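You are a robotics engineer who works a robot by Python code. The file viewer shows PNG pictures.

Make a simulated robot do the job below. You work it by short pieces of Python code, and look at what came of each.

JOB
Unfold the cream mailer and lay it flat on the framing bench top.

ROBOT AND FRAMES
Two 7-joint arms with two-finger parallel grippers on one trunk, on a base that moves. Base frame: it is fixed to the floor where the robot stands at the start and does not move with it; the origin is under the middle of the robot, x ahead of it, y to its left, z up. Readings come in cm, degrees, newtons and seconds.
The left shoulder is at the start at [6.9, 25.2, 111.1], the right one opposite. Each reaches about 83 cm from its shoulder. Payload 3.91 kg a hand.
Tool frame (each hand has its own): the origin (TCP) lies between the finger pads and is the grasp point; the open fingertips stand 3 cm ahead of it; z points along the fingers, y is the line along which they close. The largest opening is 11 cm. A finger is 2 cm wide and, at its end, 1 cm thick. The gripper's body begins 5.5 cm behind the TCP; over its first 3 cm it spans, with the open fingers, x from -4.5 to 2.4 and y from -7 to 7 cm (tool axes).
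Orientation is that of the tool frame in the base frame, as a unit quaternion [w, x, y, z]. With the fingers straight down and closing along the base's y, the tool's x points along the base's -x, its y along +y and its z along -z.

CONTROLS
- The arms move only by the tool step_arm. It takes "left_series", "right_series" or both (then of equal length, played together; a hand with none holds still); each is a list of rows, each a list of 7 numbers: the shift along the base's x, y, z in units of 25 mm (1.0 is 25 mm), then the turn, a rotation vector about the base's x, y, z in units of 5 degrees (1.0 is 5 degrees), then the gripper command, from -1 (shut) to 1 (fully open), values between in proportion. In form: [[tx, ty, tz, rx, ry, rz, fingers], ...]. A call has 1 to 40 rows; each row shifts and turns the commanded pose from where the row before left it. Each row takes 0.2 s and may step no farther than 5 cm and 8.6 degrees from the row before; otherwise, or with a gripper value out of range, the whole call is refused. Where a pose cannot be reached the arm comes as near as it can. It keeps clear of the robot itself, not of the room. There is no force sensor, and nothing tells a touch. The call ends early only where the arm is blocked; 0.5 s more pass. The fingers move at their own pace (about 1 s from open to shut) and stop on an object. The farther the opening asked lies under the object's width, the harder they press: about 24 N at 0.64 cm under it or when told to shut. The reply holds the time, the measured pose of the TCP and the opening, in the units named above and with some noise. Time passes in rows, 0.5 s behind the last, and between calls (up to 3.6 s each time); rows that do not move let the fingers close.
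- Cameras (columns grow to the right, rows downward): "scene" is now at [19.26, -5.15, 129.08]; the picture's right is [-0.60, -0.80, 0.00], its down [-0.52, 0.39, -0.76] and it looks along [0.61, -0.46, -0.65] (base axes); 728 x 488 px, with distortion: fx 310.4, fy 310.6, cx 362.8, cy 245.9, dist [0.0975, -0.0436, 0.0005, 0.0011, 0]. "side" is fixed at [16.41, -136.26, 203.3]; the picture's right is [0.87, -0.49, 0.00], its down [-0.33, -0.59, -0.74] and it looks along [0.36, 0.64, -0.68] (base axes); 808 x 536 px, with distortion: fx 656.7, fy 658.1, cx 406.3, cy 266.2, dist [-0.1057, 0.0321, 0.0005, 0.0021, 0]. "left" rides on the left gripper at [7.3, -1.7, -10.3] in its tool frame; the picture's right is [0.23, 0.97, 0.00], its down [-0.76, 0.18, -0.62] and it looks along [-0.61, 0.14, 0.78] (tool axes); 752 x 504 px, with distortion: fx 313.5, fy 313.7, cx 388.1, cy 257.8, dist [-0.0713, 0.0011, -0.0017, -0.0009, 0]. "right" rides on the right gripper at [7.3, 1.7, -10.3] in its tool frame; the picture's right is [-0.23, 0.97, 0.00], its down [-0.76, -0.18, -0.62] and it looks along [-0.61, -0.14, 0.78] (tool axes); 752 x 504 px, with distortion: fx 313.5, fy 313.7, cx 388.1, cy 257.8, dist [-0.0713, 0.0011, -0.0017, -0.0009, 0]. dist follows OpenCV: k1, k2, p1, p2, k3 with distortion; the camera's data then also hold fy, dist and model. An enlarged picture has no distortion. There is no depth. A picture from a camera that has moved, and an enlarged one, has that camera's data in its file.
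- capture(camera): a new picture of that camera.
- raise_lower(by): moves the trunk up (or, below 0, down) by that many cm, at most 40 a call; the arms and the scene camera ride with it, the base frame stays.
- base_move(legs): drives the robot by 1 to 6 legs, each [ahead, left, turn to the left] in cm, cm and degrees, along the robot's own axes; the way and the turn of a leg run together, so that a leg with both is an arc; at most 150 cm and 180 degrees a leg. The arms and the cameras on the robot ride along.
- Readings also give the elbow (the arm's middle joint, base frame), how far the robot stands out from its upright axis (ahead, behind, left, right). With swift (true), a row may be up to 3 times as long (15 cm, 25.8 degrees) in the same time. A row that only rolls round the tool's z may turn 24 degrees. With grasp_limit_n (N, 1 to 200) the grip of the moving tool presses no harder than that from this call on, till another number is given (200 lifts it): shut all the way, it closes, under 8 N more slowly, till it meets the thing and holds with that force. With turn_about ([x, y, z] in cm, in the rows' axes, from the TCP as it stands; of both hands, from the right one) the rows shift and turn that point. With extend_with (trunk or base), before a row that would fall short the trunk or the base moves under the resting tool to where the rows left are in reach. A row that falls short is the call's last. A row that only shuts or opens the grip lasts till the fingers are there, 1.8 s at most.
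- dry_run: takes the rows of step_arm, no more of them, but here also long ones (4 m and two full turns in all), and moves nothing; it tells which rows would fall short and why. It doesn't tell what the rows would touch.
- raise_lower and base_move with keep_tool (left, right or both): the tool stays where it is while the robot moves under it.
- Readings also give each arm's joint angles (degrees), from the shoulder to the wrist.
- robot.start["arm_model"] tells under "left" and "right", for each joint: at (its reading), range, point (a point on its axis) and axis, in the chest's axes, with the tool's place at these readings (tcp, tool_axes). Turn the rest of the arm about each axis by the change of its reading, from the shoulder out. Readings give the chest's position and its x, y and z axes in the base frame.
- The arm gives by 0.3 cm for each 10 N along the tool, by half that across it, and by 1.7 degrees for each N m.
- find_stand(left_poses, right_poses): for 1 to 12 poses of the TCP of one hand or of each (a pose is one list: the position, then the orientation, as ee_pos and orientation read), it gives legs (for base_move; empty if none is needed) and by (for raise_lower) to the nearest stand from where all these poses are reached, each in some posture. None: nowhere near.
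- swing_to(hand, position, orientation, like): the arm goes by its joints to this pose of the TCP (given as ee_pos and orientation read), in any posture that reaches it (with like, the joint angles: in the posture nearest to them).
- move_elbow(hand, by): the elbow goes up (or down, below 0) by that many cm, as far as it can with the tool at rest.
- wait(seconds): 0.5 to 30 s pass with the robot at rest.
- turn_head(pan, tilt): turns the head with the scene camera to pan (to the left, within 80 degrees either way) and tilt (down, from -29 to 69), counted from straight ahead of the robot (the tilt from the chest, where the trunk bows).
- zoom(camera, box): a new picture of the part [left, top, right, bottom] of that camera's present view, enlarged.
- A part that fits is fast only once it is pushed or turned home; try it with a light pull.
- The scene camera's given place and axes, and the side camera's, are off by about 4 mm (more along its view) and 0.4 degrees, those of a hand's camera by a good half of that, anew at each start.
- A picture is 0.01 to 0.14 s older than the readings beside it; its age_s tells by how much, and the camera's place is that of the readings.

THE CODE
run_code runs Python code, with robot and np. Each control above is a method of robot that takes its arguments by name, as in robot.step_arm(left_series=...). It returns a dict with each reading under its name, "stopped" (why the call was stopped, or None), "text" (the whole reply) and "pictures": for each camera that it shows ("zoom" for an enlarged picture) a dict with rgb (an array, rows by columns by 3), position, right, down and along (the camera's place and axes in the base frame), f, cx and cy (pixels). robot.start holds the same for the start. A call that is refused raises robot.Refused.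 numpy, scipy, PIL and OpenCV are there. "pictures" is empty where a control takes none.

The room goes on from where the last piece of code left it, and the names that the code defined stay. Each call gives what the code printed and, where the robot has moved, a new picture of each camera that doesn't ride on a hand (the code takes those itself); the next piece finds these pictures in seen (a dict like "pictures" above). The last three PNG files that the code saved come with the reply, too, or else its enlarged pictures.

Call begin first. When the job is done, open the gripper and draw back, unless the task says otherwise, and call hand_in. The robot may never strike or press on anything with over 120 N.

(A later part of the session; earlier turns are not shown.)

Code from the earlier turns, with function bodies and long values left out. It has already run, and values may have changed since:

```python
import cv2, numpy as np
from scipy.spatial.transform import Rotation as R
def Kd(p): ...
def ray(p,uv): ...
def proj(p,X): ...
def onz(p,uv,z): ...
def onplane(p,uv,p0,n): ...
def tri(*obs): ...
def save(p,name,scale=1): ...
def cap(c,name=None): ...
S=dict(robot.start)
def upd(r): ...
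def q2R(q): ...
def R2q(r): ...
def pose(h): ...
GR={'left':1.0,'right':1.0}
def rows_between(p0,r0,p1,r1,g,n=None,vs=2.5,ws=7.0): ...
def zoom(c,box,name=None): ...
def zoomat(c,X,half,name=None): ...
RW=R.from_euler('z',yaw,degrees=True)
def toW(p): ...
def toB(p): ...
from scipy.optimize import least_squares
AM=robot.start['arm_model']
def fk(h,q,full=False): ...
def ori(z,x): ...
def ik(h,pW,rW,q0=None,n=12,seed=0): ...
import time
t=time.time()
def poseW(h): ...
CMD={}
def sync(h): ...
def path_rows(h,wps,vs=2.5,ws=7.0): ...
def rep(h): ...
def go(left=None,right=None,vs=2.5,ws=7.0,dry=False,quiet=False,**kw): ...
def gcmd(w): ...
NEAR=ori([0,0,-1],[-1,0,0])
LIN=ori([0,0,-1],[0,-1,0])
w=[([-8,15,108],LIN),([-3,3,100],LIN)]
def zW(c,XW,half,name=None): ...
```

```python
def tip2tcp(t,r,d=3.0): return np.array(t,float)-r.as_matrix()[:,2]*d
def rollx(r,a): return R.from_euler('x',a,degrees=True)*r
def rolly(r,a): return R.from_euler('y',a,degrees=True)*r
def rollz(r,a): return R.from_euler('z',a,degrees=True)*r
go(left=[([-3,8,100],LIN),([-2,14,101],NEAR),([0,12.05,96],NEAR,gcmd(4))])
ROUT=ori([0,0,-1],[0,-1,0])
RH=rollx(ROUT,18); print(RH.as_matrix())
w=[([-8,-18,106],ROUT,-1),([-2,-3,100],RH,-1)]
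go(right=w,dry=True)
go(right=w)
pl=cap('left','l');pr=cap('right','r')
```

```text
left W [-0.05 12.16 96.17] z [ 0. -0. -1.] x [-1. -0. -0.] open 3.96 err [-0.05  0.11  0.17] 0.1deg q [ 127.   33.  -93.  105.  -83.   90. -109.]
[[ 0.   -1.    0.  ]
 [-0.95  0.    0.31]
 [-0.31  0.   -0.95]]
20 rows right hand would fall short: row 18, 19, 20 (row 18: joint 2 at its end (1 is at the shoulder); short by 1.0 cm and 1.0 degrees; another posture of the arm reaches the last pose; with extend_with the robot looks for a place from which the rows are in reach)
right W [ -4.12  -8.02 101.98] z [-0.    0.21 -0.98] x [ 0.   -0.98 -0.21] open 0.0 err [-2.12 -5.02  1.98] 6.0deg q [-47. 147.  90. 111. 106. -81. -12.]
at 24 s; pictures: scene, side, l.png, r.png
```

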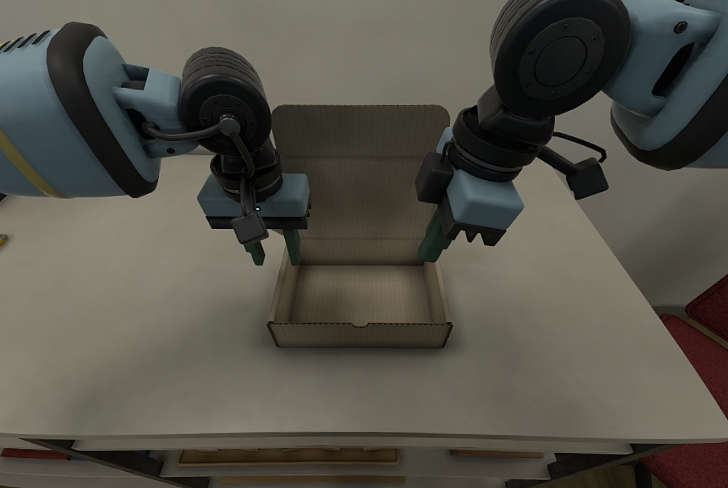

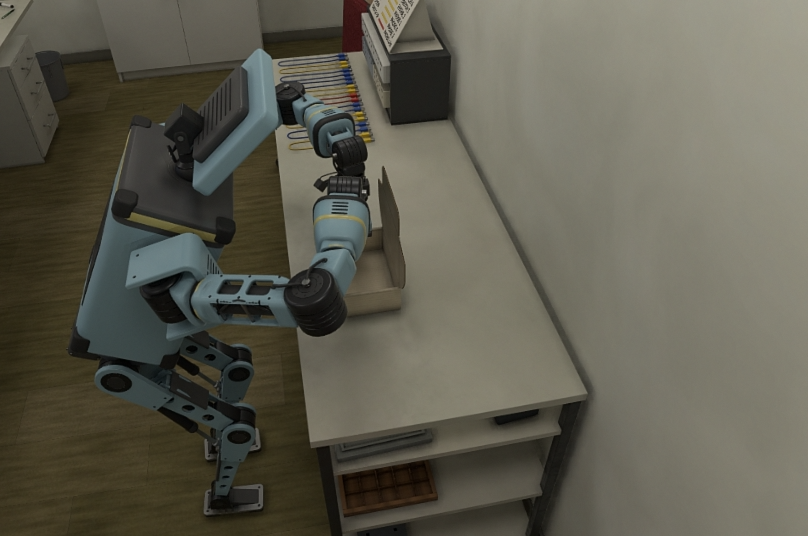

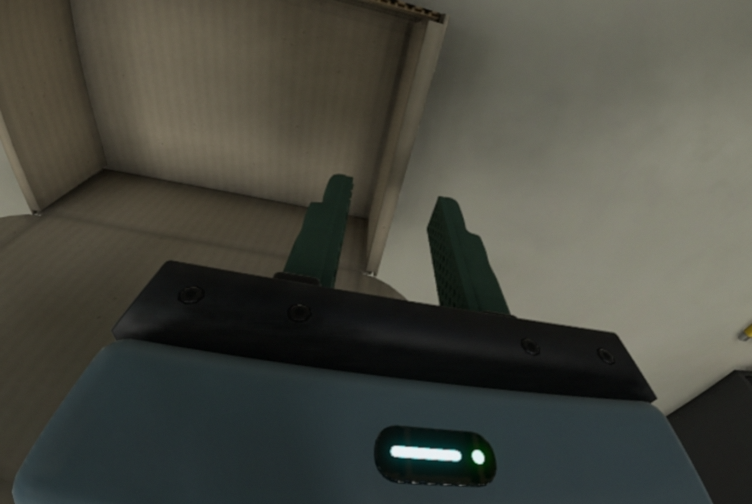

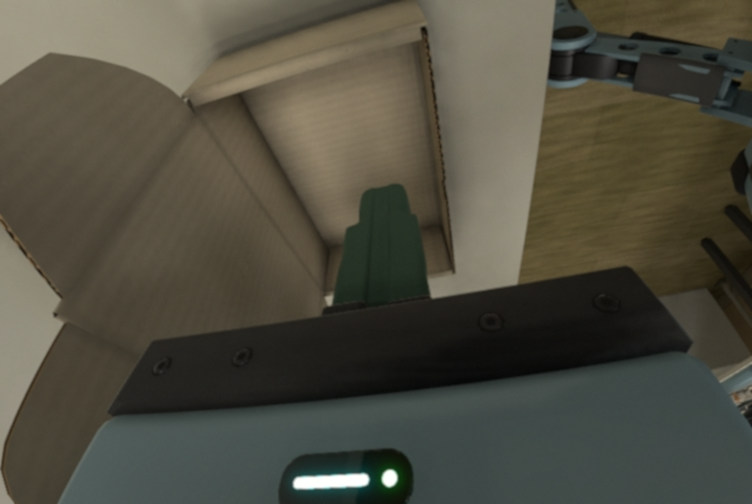

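```python
print(S['text'])
sync('right')
go(right=[([-12,-28,112],ROUT)])
sol=ik('right',[-12,-28,112],ROUT,q0=[125,35,-90,120,95,-95,-16]); print(sol)
```

```text
t: 23.8
left_ee_pos: [72.03, -8.37, 96.19]
left_orientation: [0.001, 0.153, 0.988, -0.001]
left_opening: 3.96
left_joint angles: [126.8, 32.9, -93.1, 104.5, -83.3, 89.4, -108.7]
left_elbow: [68.85, 22.18, 115.24]
right_ee_pos: [62.04, -26.48, 101.98]
right_orientation: [0.084, -0.587, 0.803, 0.063]
right_opening: 0.0
right_joint angles: [-46.7, 146.6, 89.5, 110.9, 106.5, -80.9, -12.1]
right_elbow: [43.23, -55.78, 118.44]
right hand out of reach, approached as far as the arm can: row 18 (row 18: joint 2 at its end (1 is at the shoulder); short by 1.0 cm and 1.0 degrees)
right joints allow a turn about the tool's z of: [180.0, -160.0]
trunk travel left (down, up): [-37.6, 13.9]
robot x, y, heading: [22.0, -5.86, -17.8]
stands out: [53.5, 29.9, 47.1, 47.0]
chest position: [26.48, -7.36, 112.19]
chest axes: [[0.8355, -0.263, -0.4825], [0.3002, 0.9539, -0.0001], [0.4602, -0.1447, 0.8759]]
head pan, tilt: [0.1, 47.9]
right W [-12.04 -28.01 112.03] z [ 0.  0. -1.] x [ 0. -1. -0.] open 0.0 err [-0.04 -0.01  0.03] 0.0deg q [ -27.  118.   89.  123.  121. -105.  -24.]
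[(array([ 144.29,   61.35,  -80.1 ,  123.05,  119.06, -109.18,  -21.95]), np.float64(5.822359499745019), array([-25.09, -53.5 , 119.54]))]
at 26 s; pictures: scene, side
```

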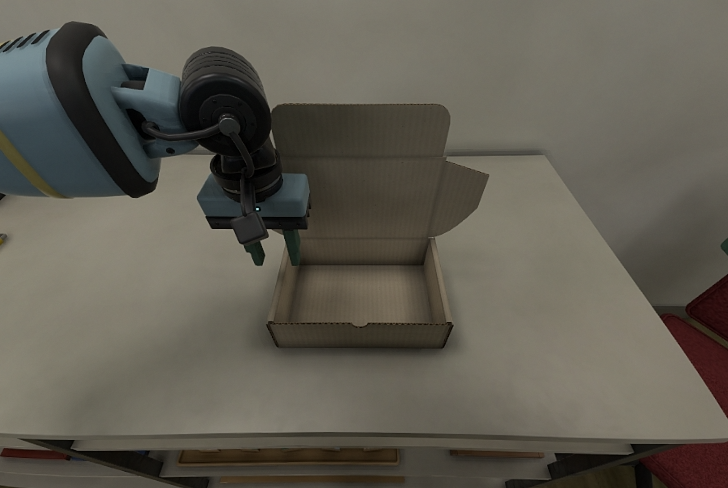

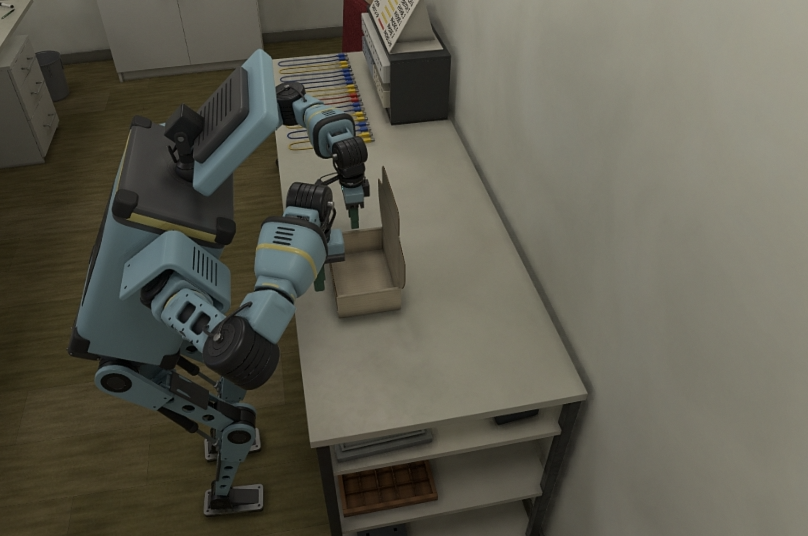

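```python
_go_old=go
def go(left=None,right=None,vs=2.5,ws=7.0,dry=False,quiet=False,check=True,**kw):
    ser={};end={}
    for h,w in(('left',left),('right',right)):
        if w is not None:
            rows,e,g=path_rows(h,w,vs,ws); ser[h]=rows; end[h]=(e,g)
    n=max(len(v) for v in ser.values())
    for h in ser: ser[h]+=[[0,0,0,0,0,0,end[h][1]]]*(n-len(ser[h]))
    if dry:
        print(n,'rows',robot.dry_run(**{h+'_series':ser[h][:40] for h in ser})['text']); return
    ok=True
    for i in range(0,n,40):
        a={h+'_series':ser[h][i:i+40] for h in ser}
        if check:
            t=robot.dry_run(**a)['text']
            if 'every row is in reach' not in t:
                if i>0:
                    for h in ser: sync(h)
                raise RuntimeError('dry run (chunk %d): '%i+t)
        r=upd(robot.step_arm(**a,**kw))
        if r.get('stopped') or 'out of reach' in r['text'] or 'blocked' in r['text']: ok=False; print(r['text']); break
    for h in ser:
        GR[h]=end[h][1]
        if ok: CMD[h]=end[h][0]
        else: sync(h)
        if not quiet: rep(h)
    if not ok: raise RuntimeError('move ended short')
    return ok
def swing(h,pW,rW,like):
    r=upd(robot.swing_to(hand=h,position=[float(a) for a in toB(pW)],orientation=R2q(RW*rW),like=[float(a) for a in like]))
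    CMD[h]=(toB(pW),RW*rW); rep(h); return r
go(right=[([-14,-45,112],ROUT)])
sol=ik('right',[-12,-45,110],ROUT,q0=[135,75,-80,120,115,-105,-16]); print(sol)
r=swing('right',[-12,-45,110],ROUT,sol[0][0]); print(r['text'])
```

```text
right W [-13.95 -45.13 112.12] z [-0. -0. -1.] x [ 0. -1.  0.] open 0.0 err [ 0.05 -0.13  0.12] 0.2deg q [  10.   97.   52.  115.  112. -116.  -55.]
[(array([ 158.79,   83.41,  -99.84,  114.54,  107.62, -115.  ,  -55.09]), np.float64(1.4210854715202004e-14), array([-36.15, -58.38, 115.19]))]
right W [-12.05 -44.98 110.07] z [-0.    0.01 -1.  ] x [ 0.   -1.   -0.01] open 0.0 err [-0.05  0.02  0.07] 0.4deg q [ 131.   84.  -74.  115.  105. -115.  -55.]
t: 34.5
left_ee_pos: [72.09, -8.42, 96.16]
left_orientation: [0.0, 0.153, 0.988, -0.001]
left_opening: 3.96
left_joint angles: [122.7, 32.8, -92.5, 104.0, -85.7, 89.2, -108.9]
left_elbow: [68.34, 22.23, 115.79]
right_ee_pos: [43.25, -59.28, 110.07]
right_orientation: [0.001, -0.591, 0.807, 0.003]
right_opening: 0.0
right_joint angles: [131.2, 83.9, -74.5, 115.3, 105.1, -115.4, -54.7]
right_elbow: [16.2, -64.99, 115.18]
trunk travel left (down, up): [-37.6, 13.9]
robot x, y, heading: [22.01, -5.86, -17.8]
stands out: [53.5, 29.4, 47.0, 64.7]
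chest position: [26.33, -7.21, 113.76]
chest axes: [[0.8461, -0.2663, -0.4618], [0.3002, 0.9539, -0.0001], [0.4405, -0.1385, 0.887]]
head pan, tilt: [0.1, 47.9]
at 34 s; pictures: scene, side
```

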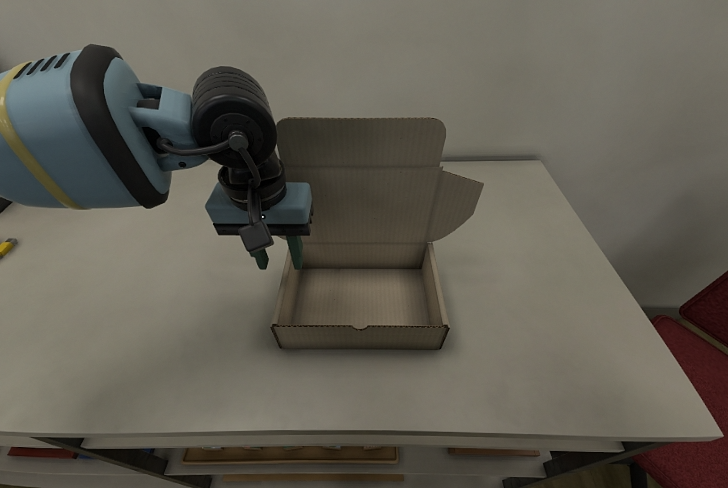

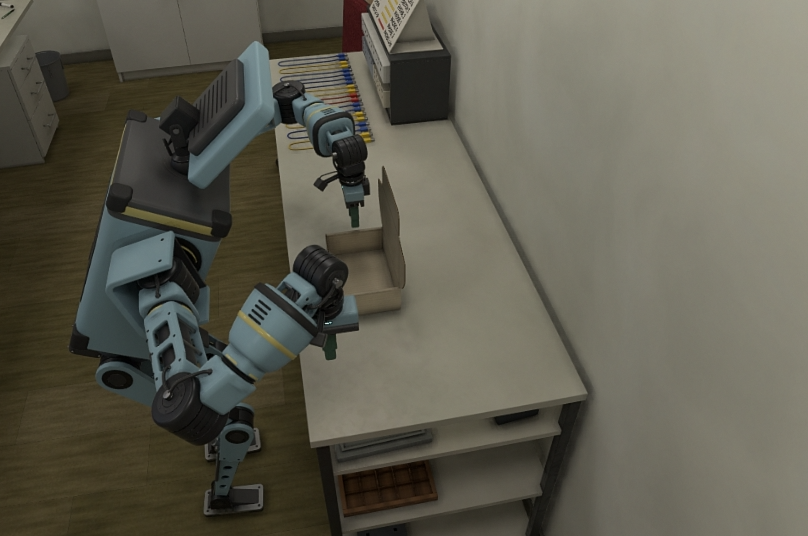

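```python
go(right=[([-8,-18,105],ROUT,-1),(tip2tcp([-1.5,0.5,95],RH),RH,-1)])
go(right=[(tip2tcp([-1.5,0.5,84.2],RH),RH,-1)],vs=1.5)
pl=cap('left','l');pr=cap('right','r')
```

```text
right W [-1.38 -0.51 97.76] z [-0.    0.31 -0.95] x [ 0.   -0.95 -0.31] open 0.0 err [ 0.12 -0.08 -0.09] 0.3deg q [117.  23. -84. 102.  94. -78. -12.]
right W [-1.4  -0.48 87.  ] z [-0.    0.31 -0.95] x [ 0.   -0.95 -0.31] open 0.0 err [ 0.1  -0.05 -0.05] 0.3deg q [108.  23. -90. 101.  84. -70. -13.]
at 41 s; pictures: scene, side, l.png, r.png
```

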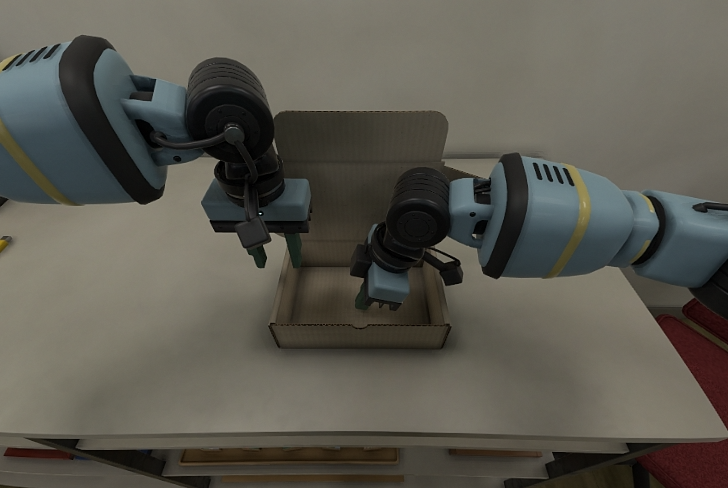

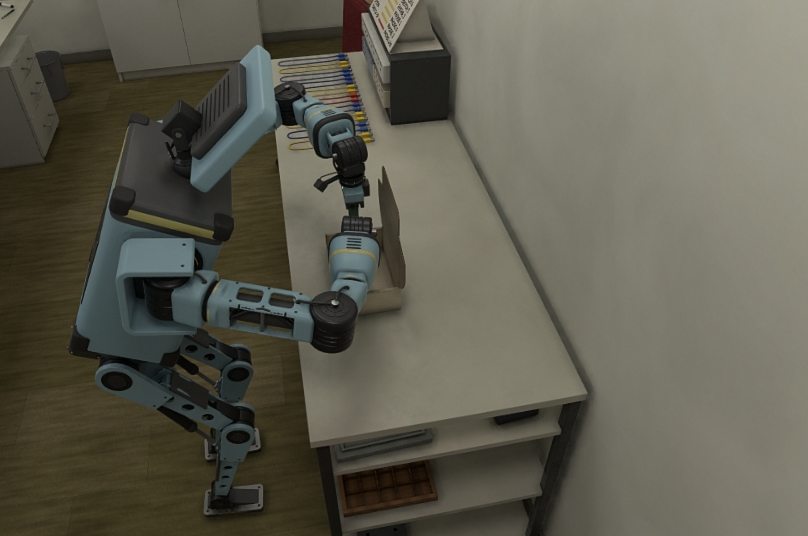

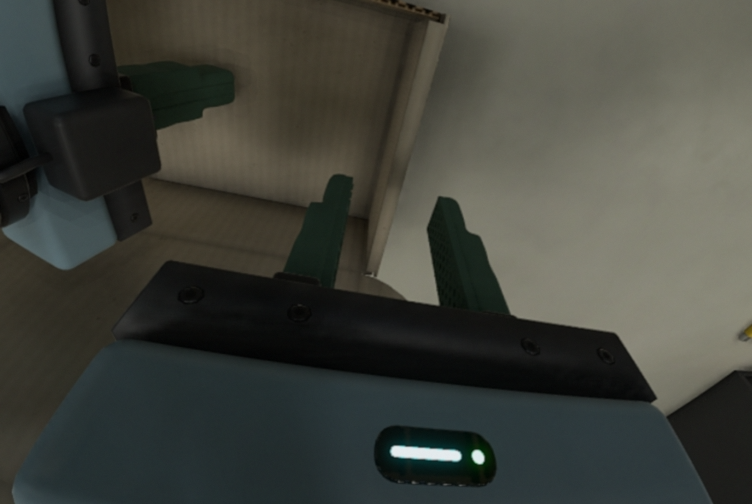

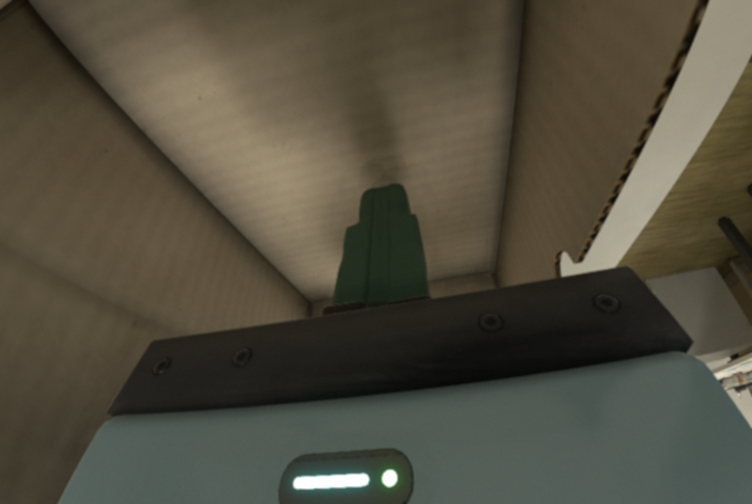

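```python
RH=rollx(ROUT,12)
def tipW(h):
    p,r=poseW(h); return p+r.as_matrix()[:,2]*3
def errW(h): return poseW(h)[0]-toW(CMD[h][0])
for z in [84.0,83.4,83.0,82.7,82.4,82.1,81.8]:
    go(right=[(tip2tcp([-0.5,0,z],RH),RH,-1)],quiet=True)
    e=errW('right'); print(z,tipW('right'),e)
    if e[2]>0.2: break
pl=cap('left','l')
```

```text
84.0 [-0.39 -0.11 83.9 ] [ 0.12 -0.12 -0.1 ]
83.4 [-0.43 -0.02 83.41] [ 0.08 -0.03  0.01]
83.0 [-0.39 -0.12 83.09] [ 0.12 -0.13  0.09]
82.7 [-0.61  0.02 82.71] [-0.1   0.01  0.01]
82.4 [-0.55  0.04 82.48] [-0.04  0.02  0.08]
82.1 [-0.55  0.03 82.47] [-0.05  0.02  0.37]
at 46 s; pictures: scene, side, l.png
```

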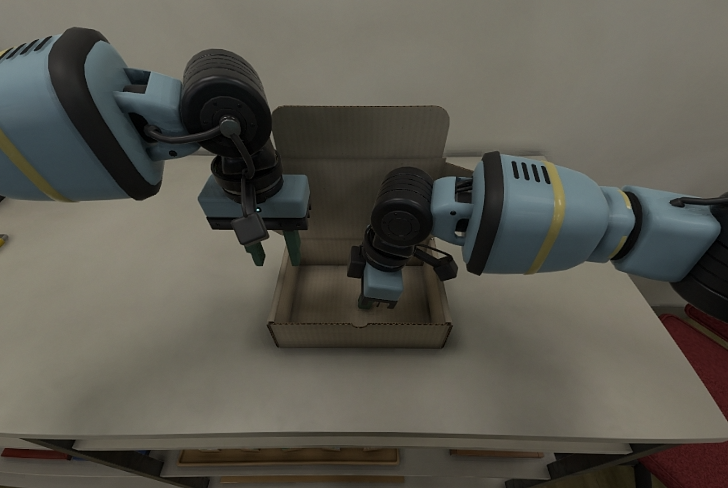

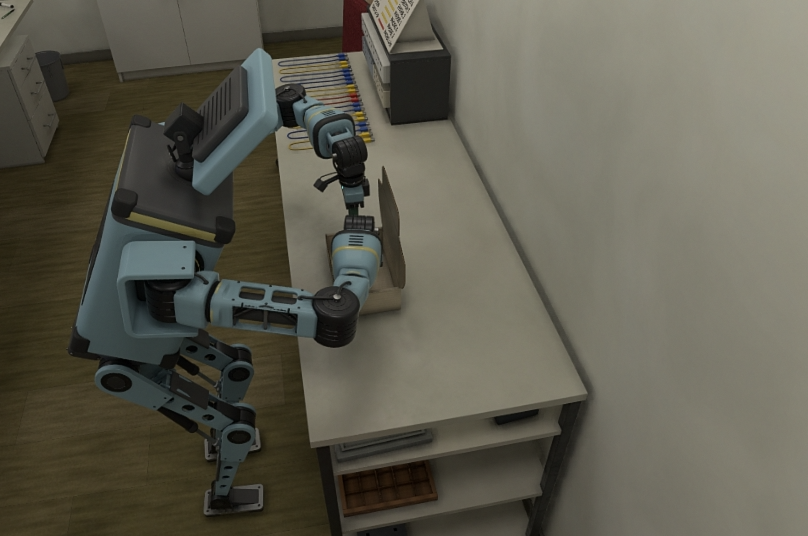

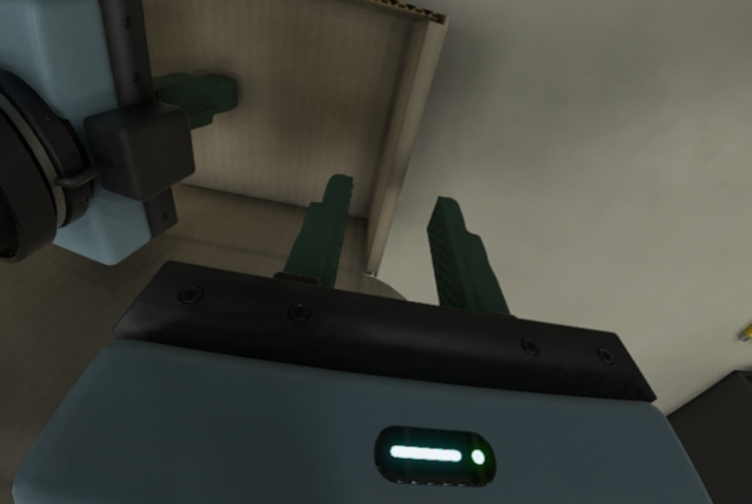

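```python
go(right=[(tip2tcp([-0.5,0,81.9],RH),RH,-1)])
z1=zoom('left',[370,0,500,87],'a')
z2=zoom('left',[310,200,440,287],'b')
def onzW(p,uv,z): return toW(onz(p,uv,z))
for uv in [(428,22),(446,24),(367,272),(378,274)]: print(onzW(pl,uv,89.5))
```

```text
right W [-0.55 -0.6  85.39] z [ 0.    0.21 -0.98] x [ 0.   -0.98 -0.21] open 0.0 err [-0.05  0.02  0.56] 0.5deg q [110.  20. -91.  97.  84. -75. -13.]
[-7.65 12.32 89.5 ]
[-7.78 13.13 89.5 ]
[ 7.37 12.54 89.5 ]
[ 7.38 13.35 89.5 ]
at 46 s; pictures: scene, side, a.png, b.png
```

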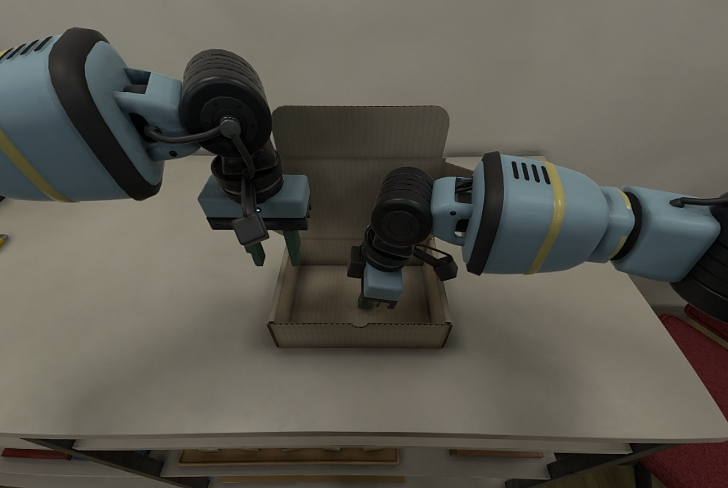

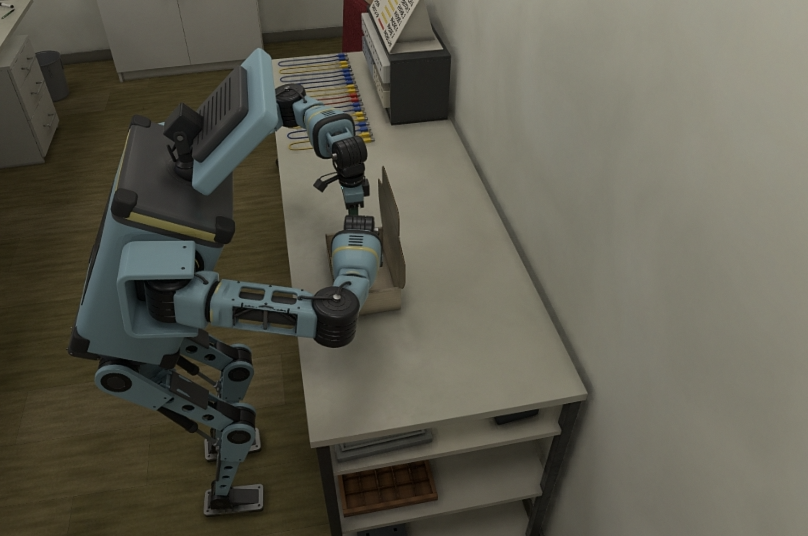

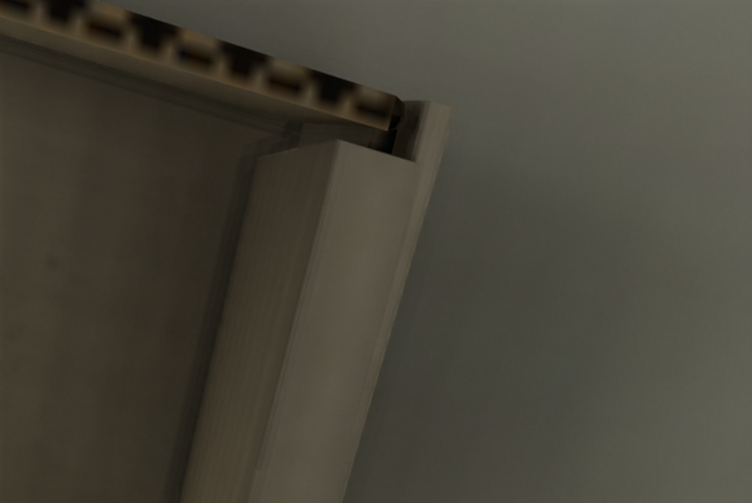

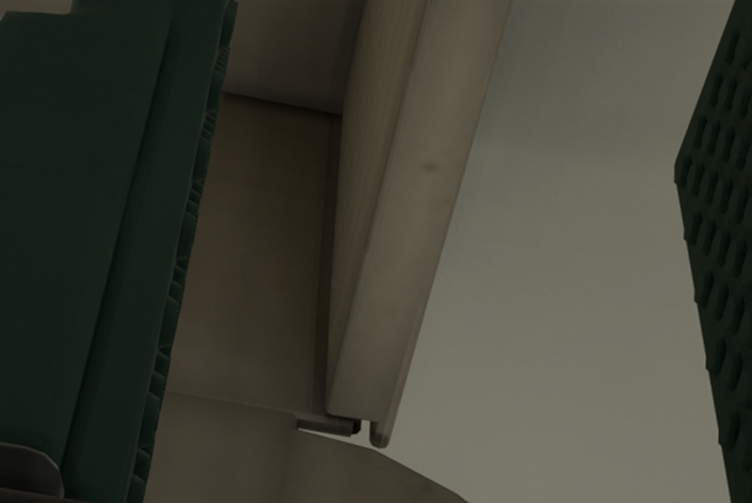

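```python
pl=cap('left')
p,r=pose('left'); o=S['left_opening']/2
z1=zoom('left',[310,150,490,270],'a')
im=z1['rgb'].copy()
for sy in(-1,1):
    for t in [(1,o,3),(-1,o,3),(1,o+1,3),(1,o,0),(-1,o,0)]:
        u=proj(z1,p+r.apply([t[0],t[1]*sy,t[2]]))[0]; cv2.circle(im,(int(u[0]),int(u[1])),3,(255,0,0),-1)
save(im,'a')
sc=cap('scene')
z2=zoom('scene',[215,200,335,280])
im=z2['rgb'].copy()
for sy in(-1,1):
    for t in [(1,o,3),(-1,o,3),(1,o+1,3),(1,o,0),(-1,o,0)]:
        u=proj(z2,p+r.apply([t[0],t[1]*sy,t[2]]))[0]; cv2.circle(im,(int(u[0]),int(u[1])),3,(255,0,0),-1)
save(im,'b')
```

```text
at 46 s; pictures: a.png, b.png
```

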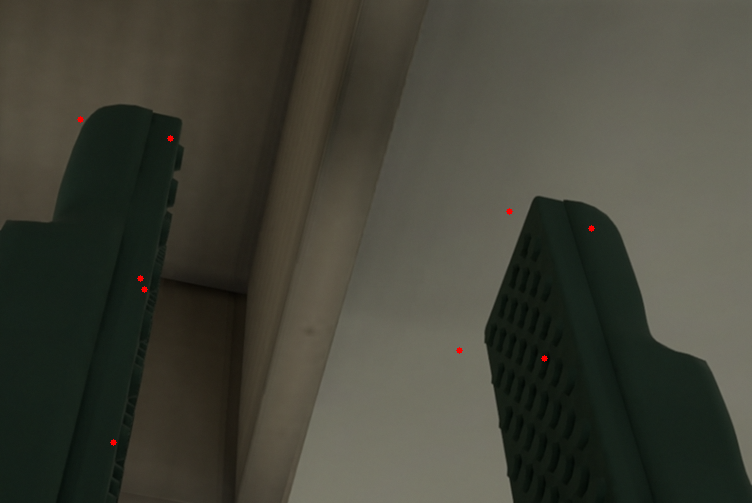

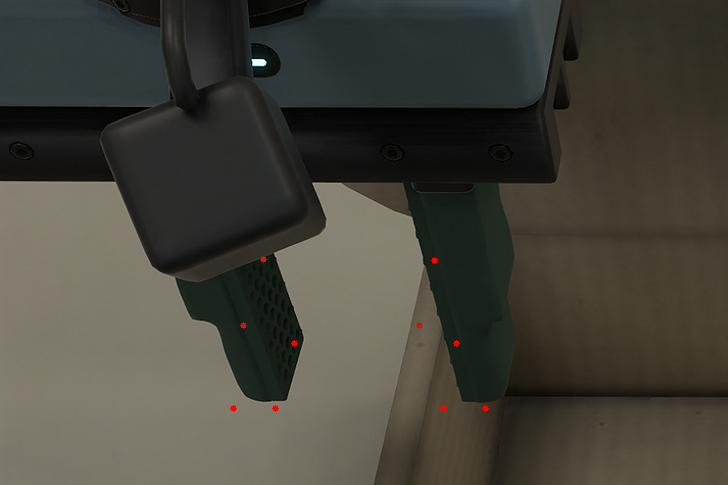

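```python
CORR={'left':(-0.2,0.19),'scene':(-0.38,0.18),'right':(0,0),'side':(0,0)}
def fix(p,c,base=None):
    p=dict(p); b=base or p
    p['position']=np.array(p['position'])+CORR[c][0]*np.array(b['right'])+CORR[c][1]*np.array(b['down']); return p
def cap(c,name=None):
    p=fix(robot.capture(camera=c)['pictures'][c],c)
    if name: save(p,name)
    return p
def zoom(c,box,name=None):
    p=fix(robot.zoom(camera=c,box=[int(b) for b in box])['pictures']['zoom'],c)
    if name: save(p,name)
    return p
LP=rollx(NEAR,-8)
go(left=[(tip2tcp([-1,12.9,91],LP),LP,gcmd(3.5)),(tip2tcp([-1,12.44,87.7],LP),LP,gcmd(3.5))],vs=1.0)
pl=cap('left','l')
go(left=[(None,None,-1,6)],grasp_limit_n=8)
rep('right')
z1=zoom('left',[300,0,560,174],'a')
z2=zW('scene',[-5,12.5,87],60,'b')
```

```text
left W [-1.01 12.96 90.75] z [ 0.   -0.13 -0.99] x [-1. -0. -0.] open 3.44 err [-0.01  0.1   0.08] 0.4deg q [ 117.   39.  -91.  109.  -89.   81. -110.]
left W [-1.   12.91 90.79] z [ 0.   -0.13 -0.99] x [-1.   -0.01 -0.  ] open 1.08 err [-0.    0.05  0.12] 0.6deg q [ 117.   39.  -91.  109.  -89.   81. -110.]
right W [-0.55 -0.59 85.39] z [ 0.    0.21 -0.98] x [ 0.   -0.98 -0.21] open 0.0 err [-0.05  0.03  0.56] 0.4deg q [110.  20. -91.  97.  84. -75. -13.]
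at 51 s; pictures: scene, side, l.png, a.png, b.png
```

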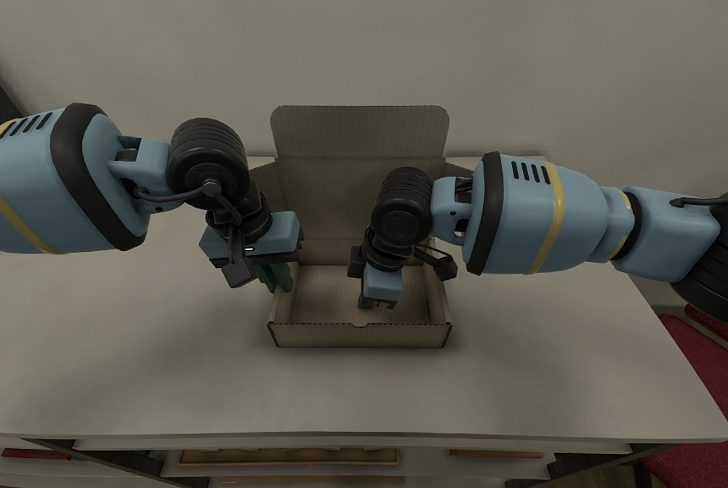

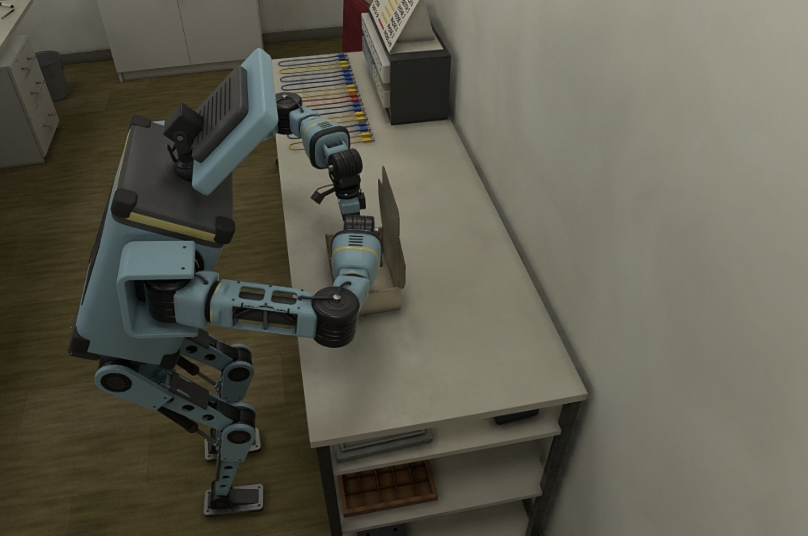

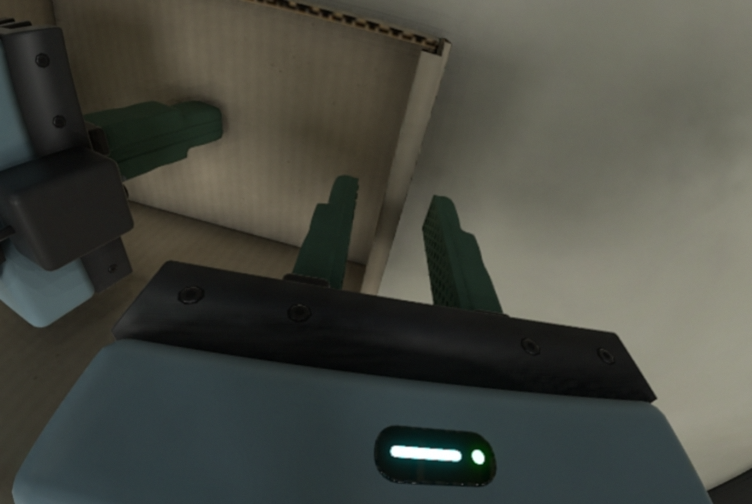

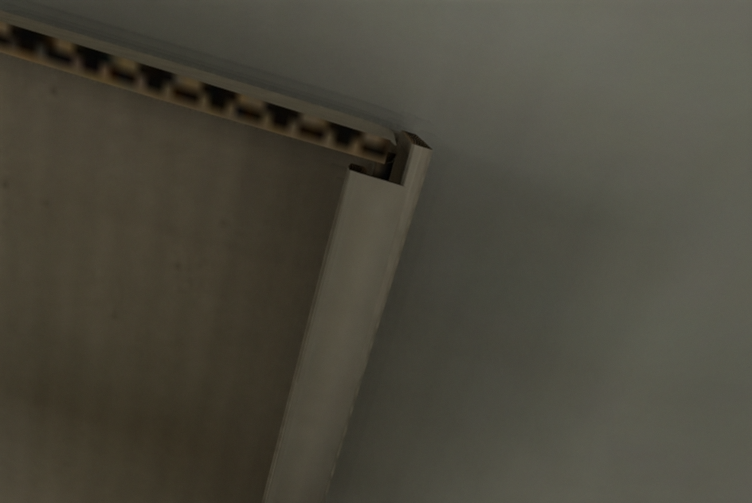

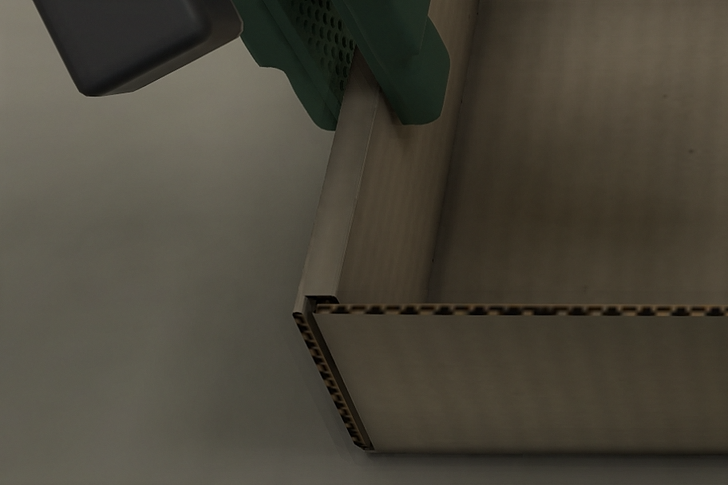

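```python
def rel(h,d,r=None):
    return (toW(CMD[h][0])+np.array(d,float), r)
def montage(ims,name,cols=2,scale=1.0):
    ims=[i['rgb'] if isinstance(i,dict) else i for i in ims]
    H=max(i.shape[0] for i in ims);W_=max(i.shape[1] for i in ims)
    rows=(len(ims)+cols-1)//cols
    M=np.zeros((rows*H,cols*W_,3),np.uint8)
    for k,i in enumerate(ims): M[(k//cols)*H:(k//cols)*H+i.shape[0],(k%cols)*W_:(k%cols)*W_+i.shape[1]]=i
    save(M,name,scale)
ims=[]
for k in range(2):
    go(left=[rel('left',[0,0.05,0.35])+(-1,2)]); print(errW('right'))
    ims+= [zoom('left',[300,0,560,174]), zW('scene',[-5,12.5,87],60)]
montage(ims,'a')
```

```text
left W [-0.98 12.96 90.79] z [ 0.   -0.13 -0.99] x [-1. -0.  0.] open 1.08 err [ 0.02  0.05 -0.23] 0.6deg q [ 117.   39.  -91.  109.  -89.   82. -110.]
[-0.08  0.07  0.58]
left W [-0.99 12.85 91.22] z [-0.   -0.14 -0.99] x [-1. -0.  0.] open 1.11 err [ 0.01 -0.1  -0.15] 0.2deg q [ 118.   39.  -91.  109.  -89.   82. -110.]
[0.01 0.04 0.75]
at 52 s; pictures: scene, side, a.png
```

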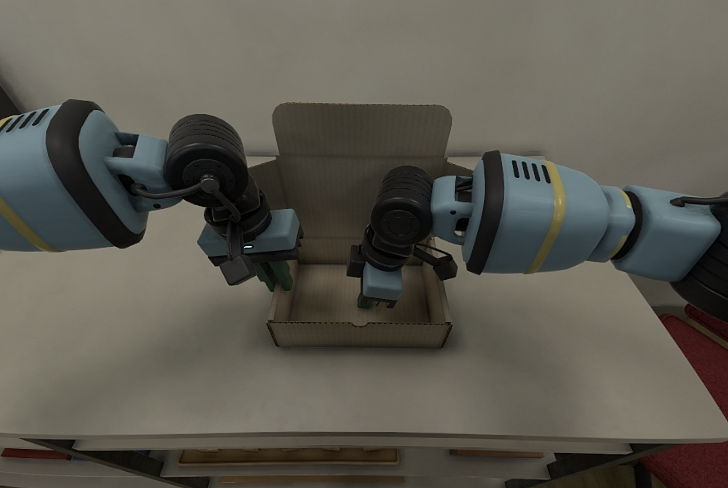

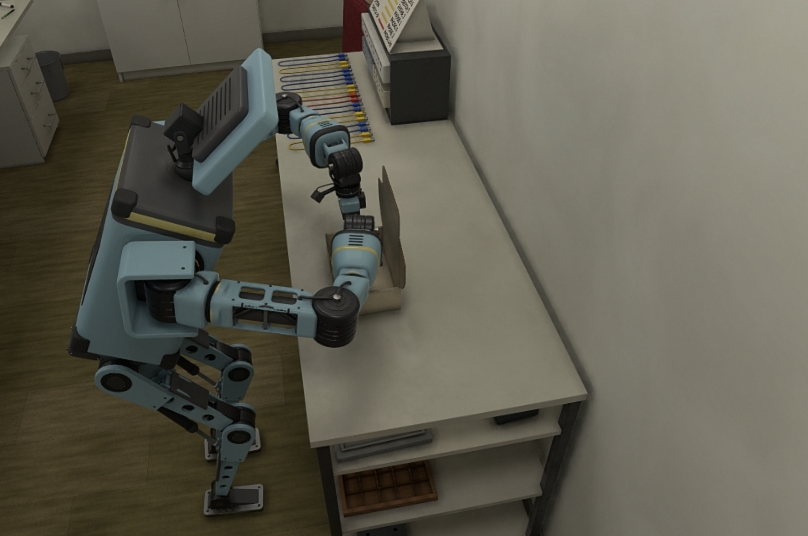

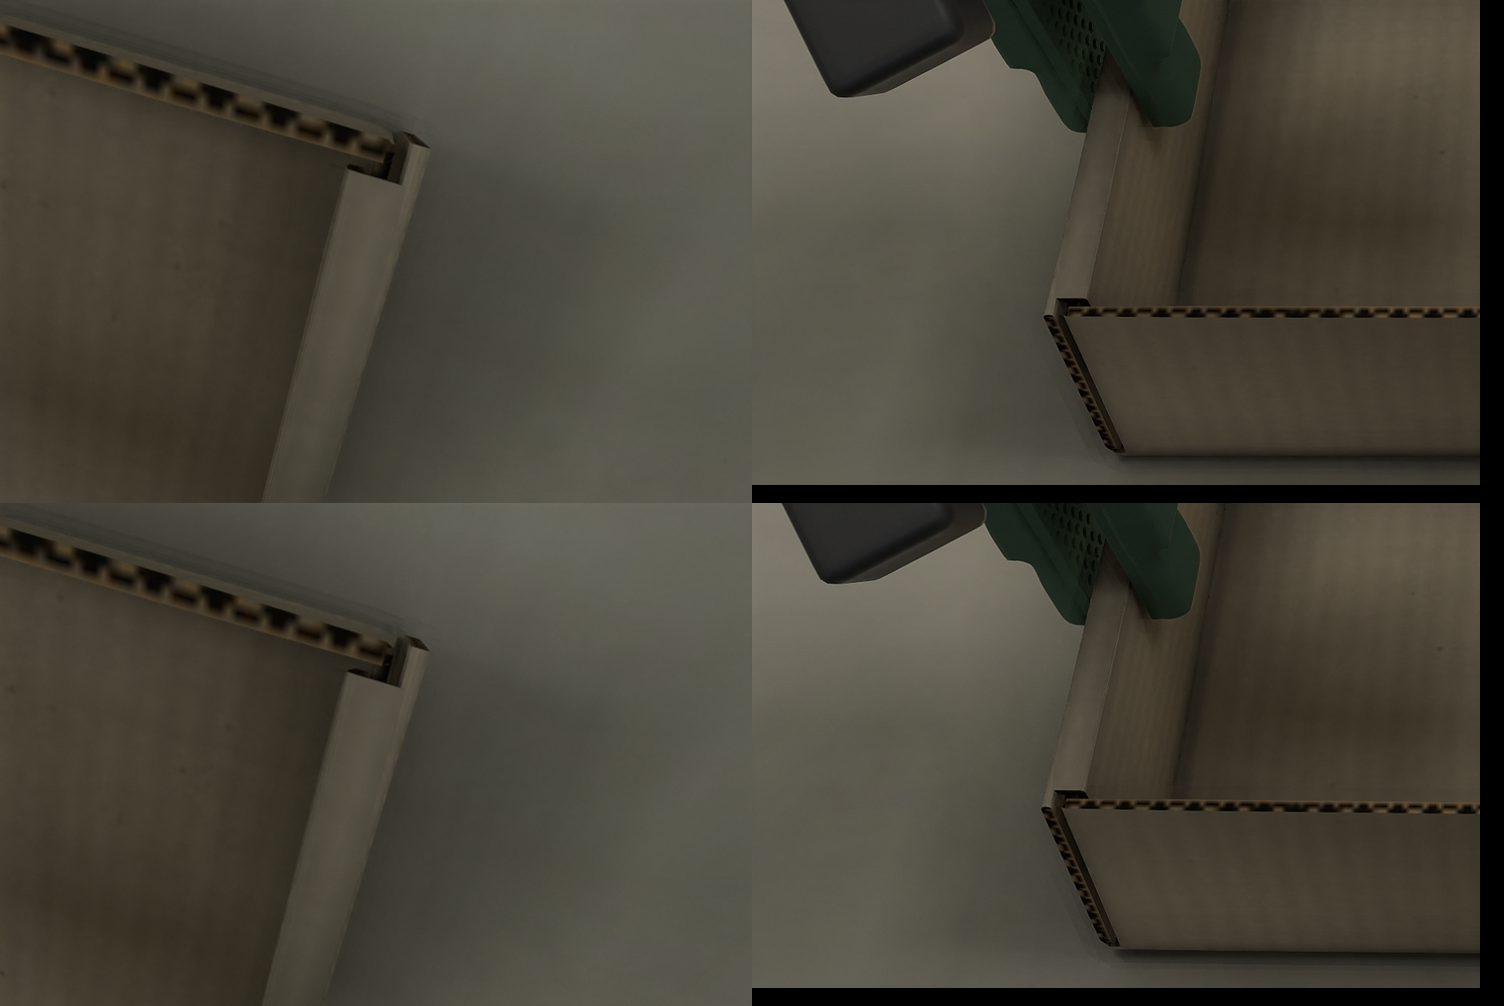

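```python
go(left=[rel('left',[0,-0.1,-0.7])+(-1,3)])
def arc(h,c,axis,ang,n,g=None,shift=(0,0,0),start=None):
    if start is None: p0=toW(CMD[h][0]); r0=RW.inv()*CMD[h][1]
    else: p0,r0=start
    c=np.array(c,float); out=[]
    for k in range(1,n+1):
        Q=R.from_rotvec(np.array(axis,float)*np.radians(ang*k/n))
        out.append((c+Q.apply(p0-c)+np.array(shift,float)*k/n,Q*r0,g,1))
    return out
ims=[]
for k in range(2):
    go(left=arc('left',[-1,12.6,88.6],[1,0,0],-7,4)); print(errW('right'))
    ims+= [zoom('left',[300,0,560,174]), zW('scene',[-5,12.5,87],60)]
montage(ims,'a')
```

```text
left W [-0.96 12.93 90.77] z [ 0.   -0.14 -0.99] x [-1.   -0.01 -0.  ] open 1.05 err [0.04 0.08 0.1 ] 0.3deg q [ 117.   39.  -91.  109.  -89.   81. -110.]
left W [-1.01 13.26 90.96] z [ 0.   -0.25 -0.97] x [-1.   -0.01 -0.  ] open 1.24 err [-0.01  0.16  0.34] 0.4deg q [ 115.   43.  -88.  110.  -88.   76. -114.]
[-0.07  0.11  0.55]
left W [-0.88 13.55 90.92] z [ 0.01 -0.37 -0.93] x [-1.   -0.01 -0.01] open 1.43 err [0.12 0.2  0.37] 0.6deg q [ 114.   47.  -88.  111.  -85.   70. -118.]
[-0.08  0.1   0.55]
at 55 s; pictures: scene, side, a.png
```

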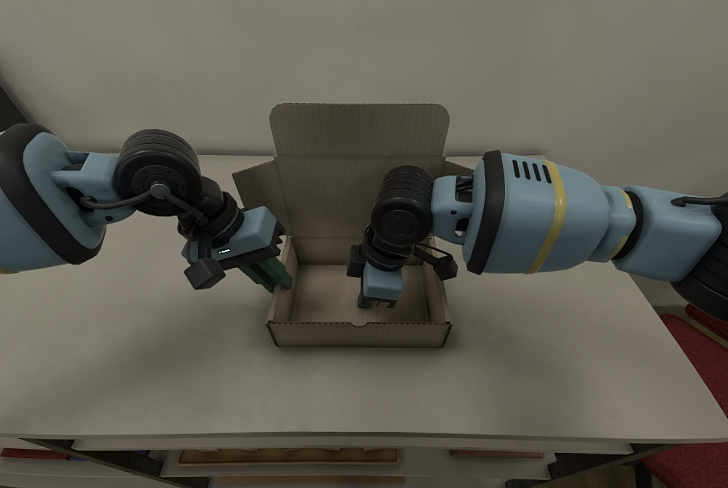

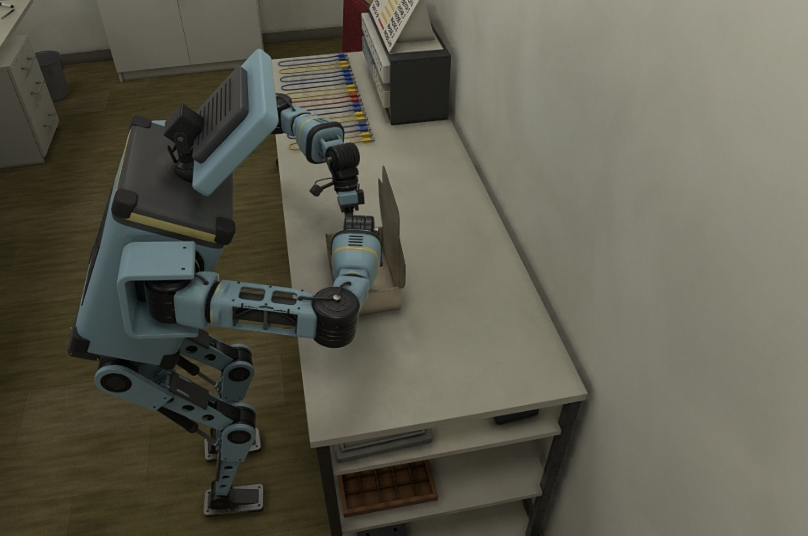

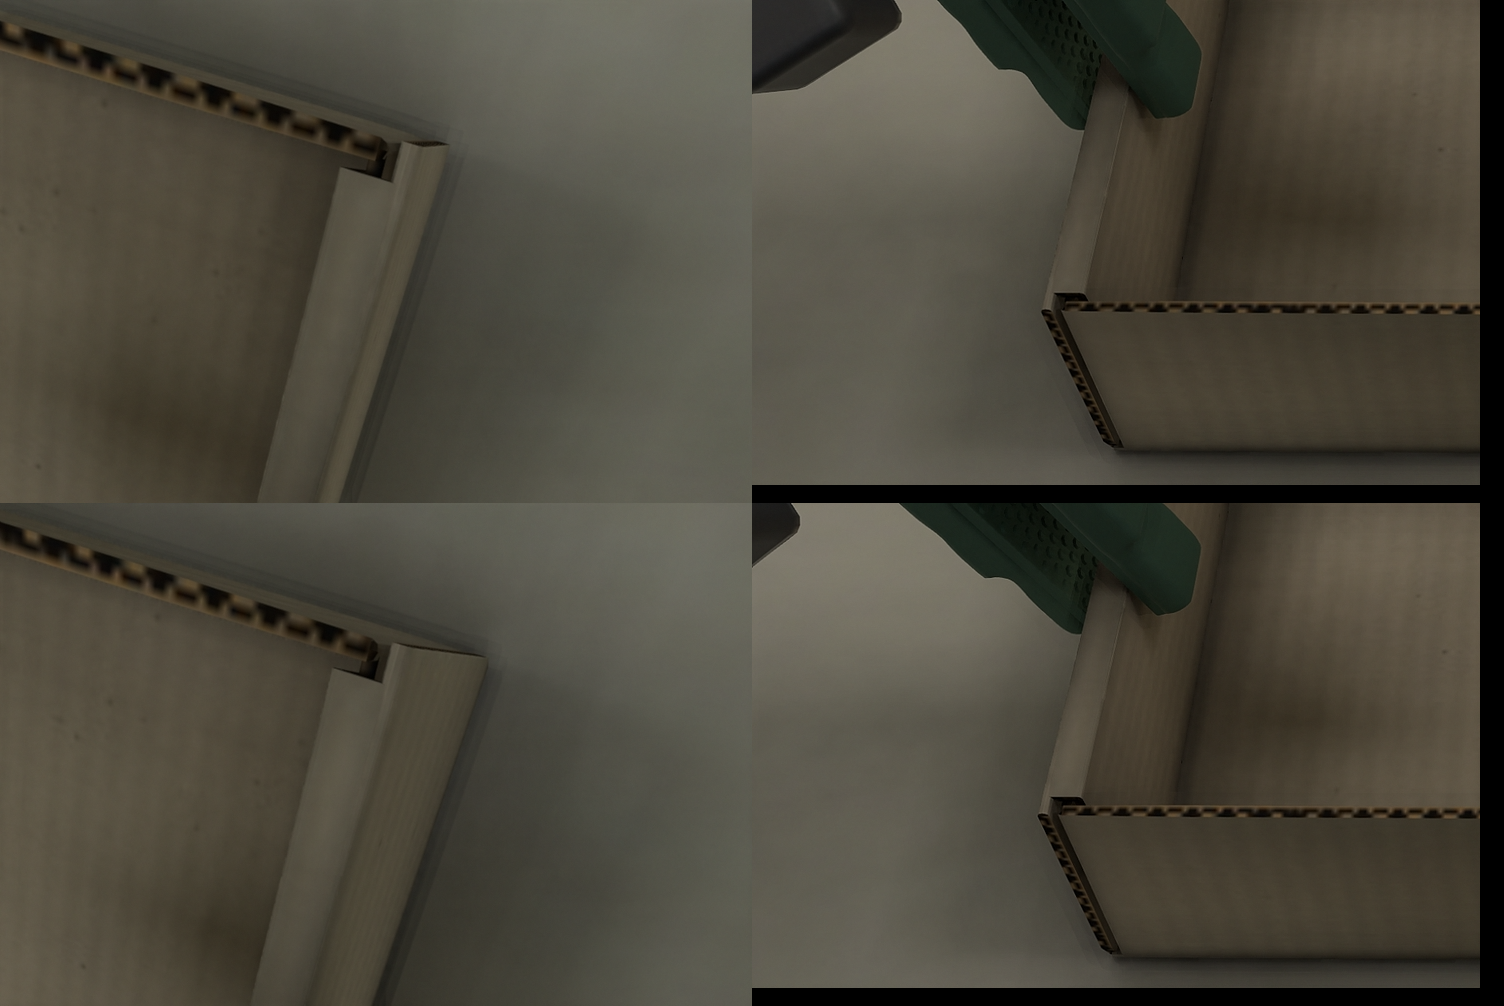

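```python
go(left=[(None,None,gcmd(4),4)],grasp_limit_n=200)
def padpose(pt,r,opening,side,depth):
    # TCP such that the pad of the finger at tool y=side*opening/2 passes through pt, 'depth' above its tip
    M=r.as_matrix(); return np.array(pt,float)-M[:,1]*side*opening/2-M[:,2]*(3-depth)
print(LP.as_matrix())
go(left=[(padpose([-1,11.6,89.5],LP,4,-1,1.2),LP,gcmd(4))],right=[(tip2tcp([-0.5,0,81.5],RH),RH,-1)],vs=0.7,ws=4)
ims=[]
for y in (12.1,12.5,12.9):
    go(left=[(padpose([-1,y,89.5],LP,4,-1,1.2),LP,gcmd(4),2)]); print(errW('right'))
    ims+= [zoom('left',[230,0,490,174]), zW('scene',[-5,12.5,87],60)]
montage(ims,'a')
```

```text
left W [-0.91 13.58 90.79] z [ 0.   -0.38 -0.93] x [-1. -0. -0.] open 4.0 err [0.09 0.23 0.24] 0.2deg q [ 113.   47.  -88.  111.  -84.   70. -118.]
[[-1.    0.    0.  ]
 [ 0.    0.99 -0.14]
 [-0.   -0.14 -0.99]]
left W [-0.99 14.08 90.96] z [ 0.01 -0.14 -0.99] x [-1.   -0.   -0.01] open 4.0 err [ 0.01  0.25 -0.04] 0.4deg q [ 118.   41.  -91.  110.  -88.   81. -111.]
right W [-0.58 -0.53 85.37] z [ 0.    0.22 -0.98] x [ 0.   -0.98 -0.22] open 0.0 err [-0.08  0.1   0.94] 0.7deg q [110.  20. -91.  97.  84. -75. -13.]
left W [-1.11 14.5  91.06] z [ 0.01 -0.14 -0.99] x [-1.   -0.01 -0.01] open 4.0 err [-0.11  0.17  0.06] 0.5deg q [ 118.   42.  -91.  110.  -88.   81. -112.]
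[-0.07  0.1   0.95]
left W [-0.94 14.66 90.99] z [ 0.01 -0.14 -0.99] x [-1.   -0.   -0.01] open 4.13 err [ 0.06 -0.07 -0.01] 0.5deg q [ 118.   42.  -91.  110.  -88.   81. -112.]
[-0.08  0.1   0.95]
left W [-1.   14.83 90.94] z [ 0.01 -0.15 -0.99] x [-1.   -0.   -0.01] open 4.21 err [ 0.   -0.3  -0.06] 0.7deg q [ 118.   42.  -91.  110.  -88.   81. -113.]
[-0.08  0.14  0.96]
at 61 s; pictures: scene, side, a.png
```

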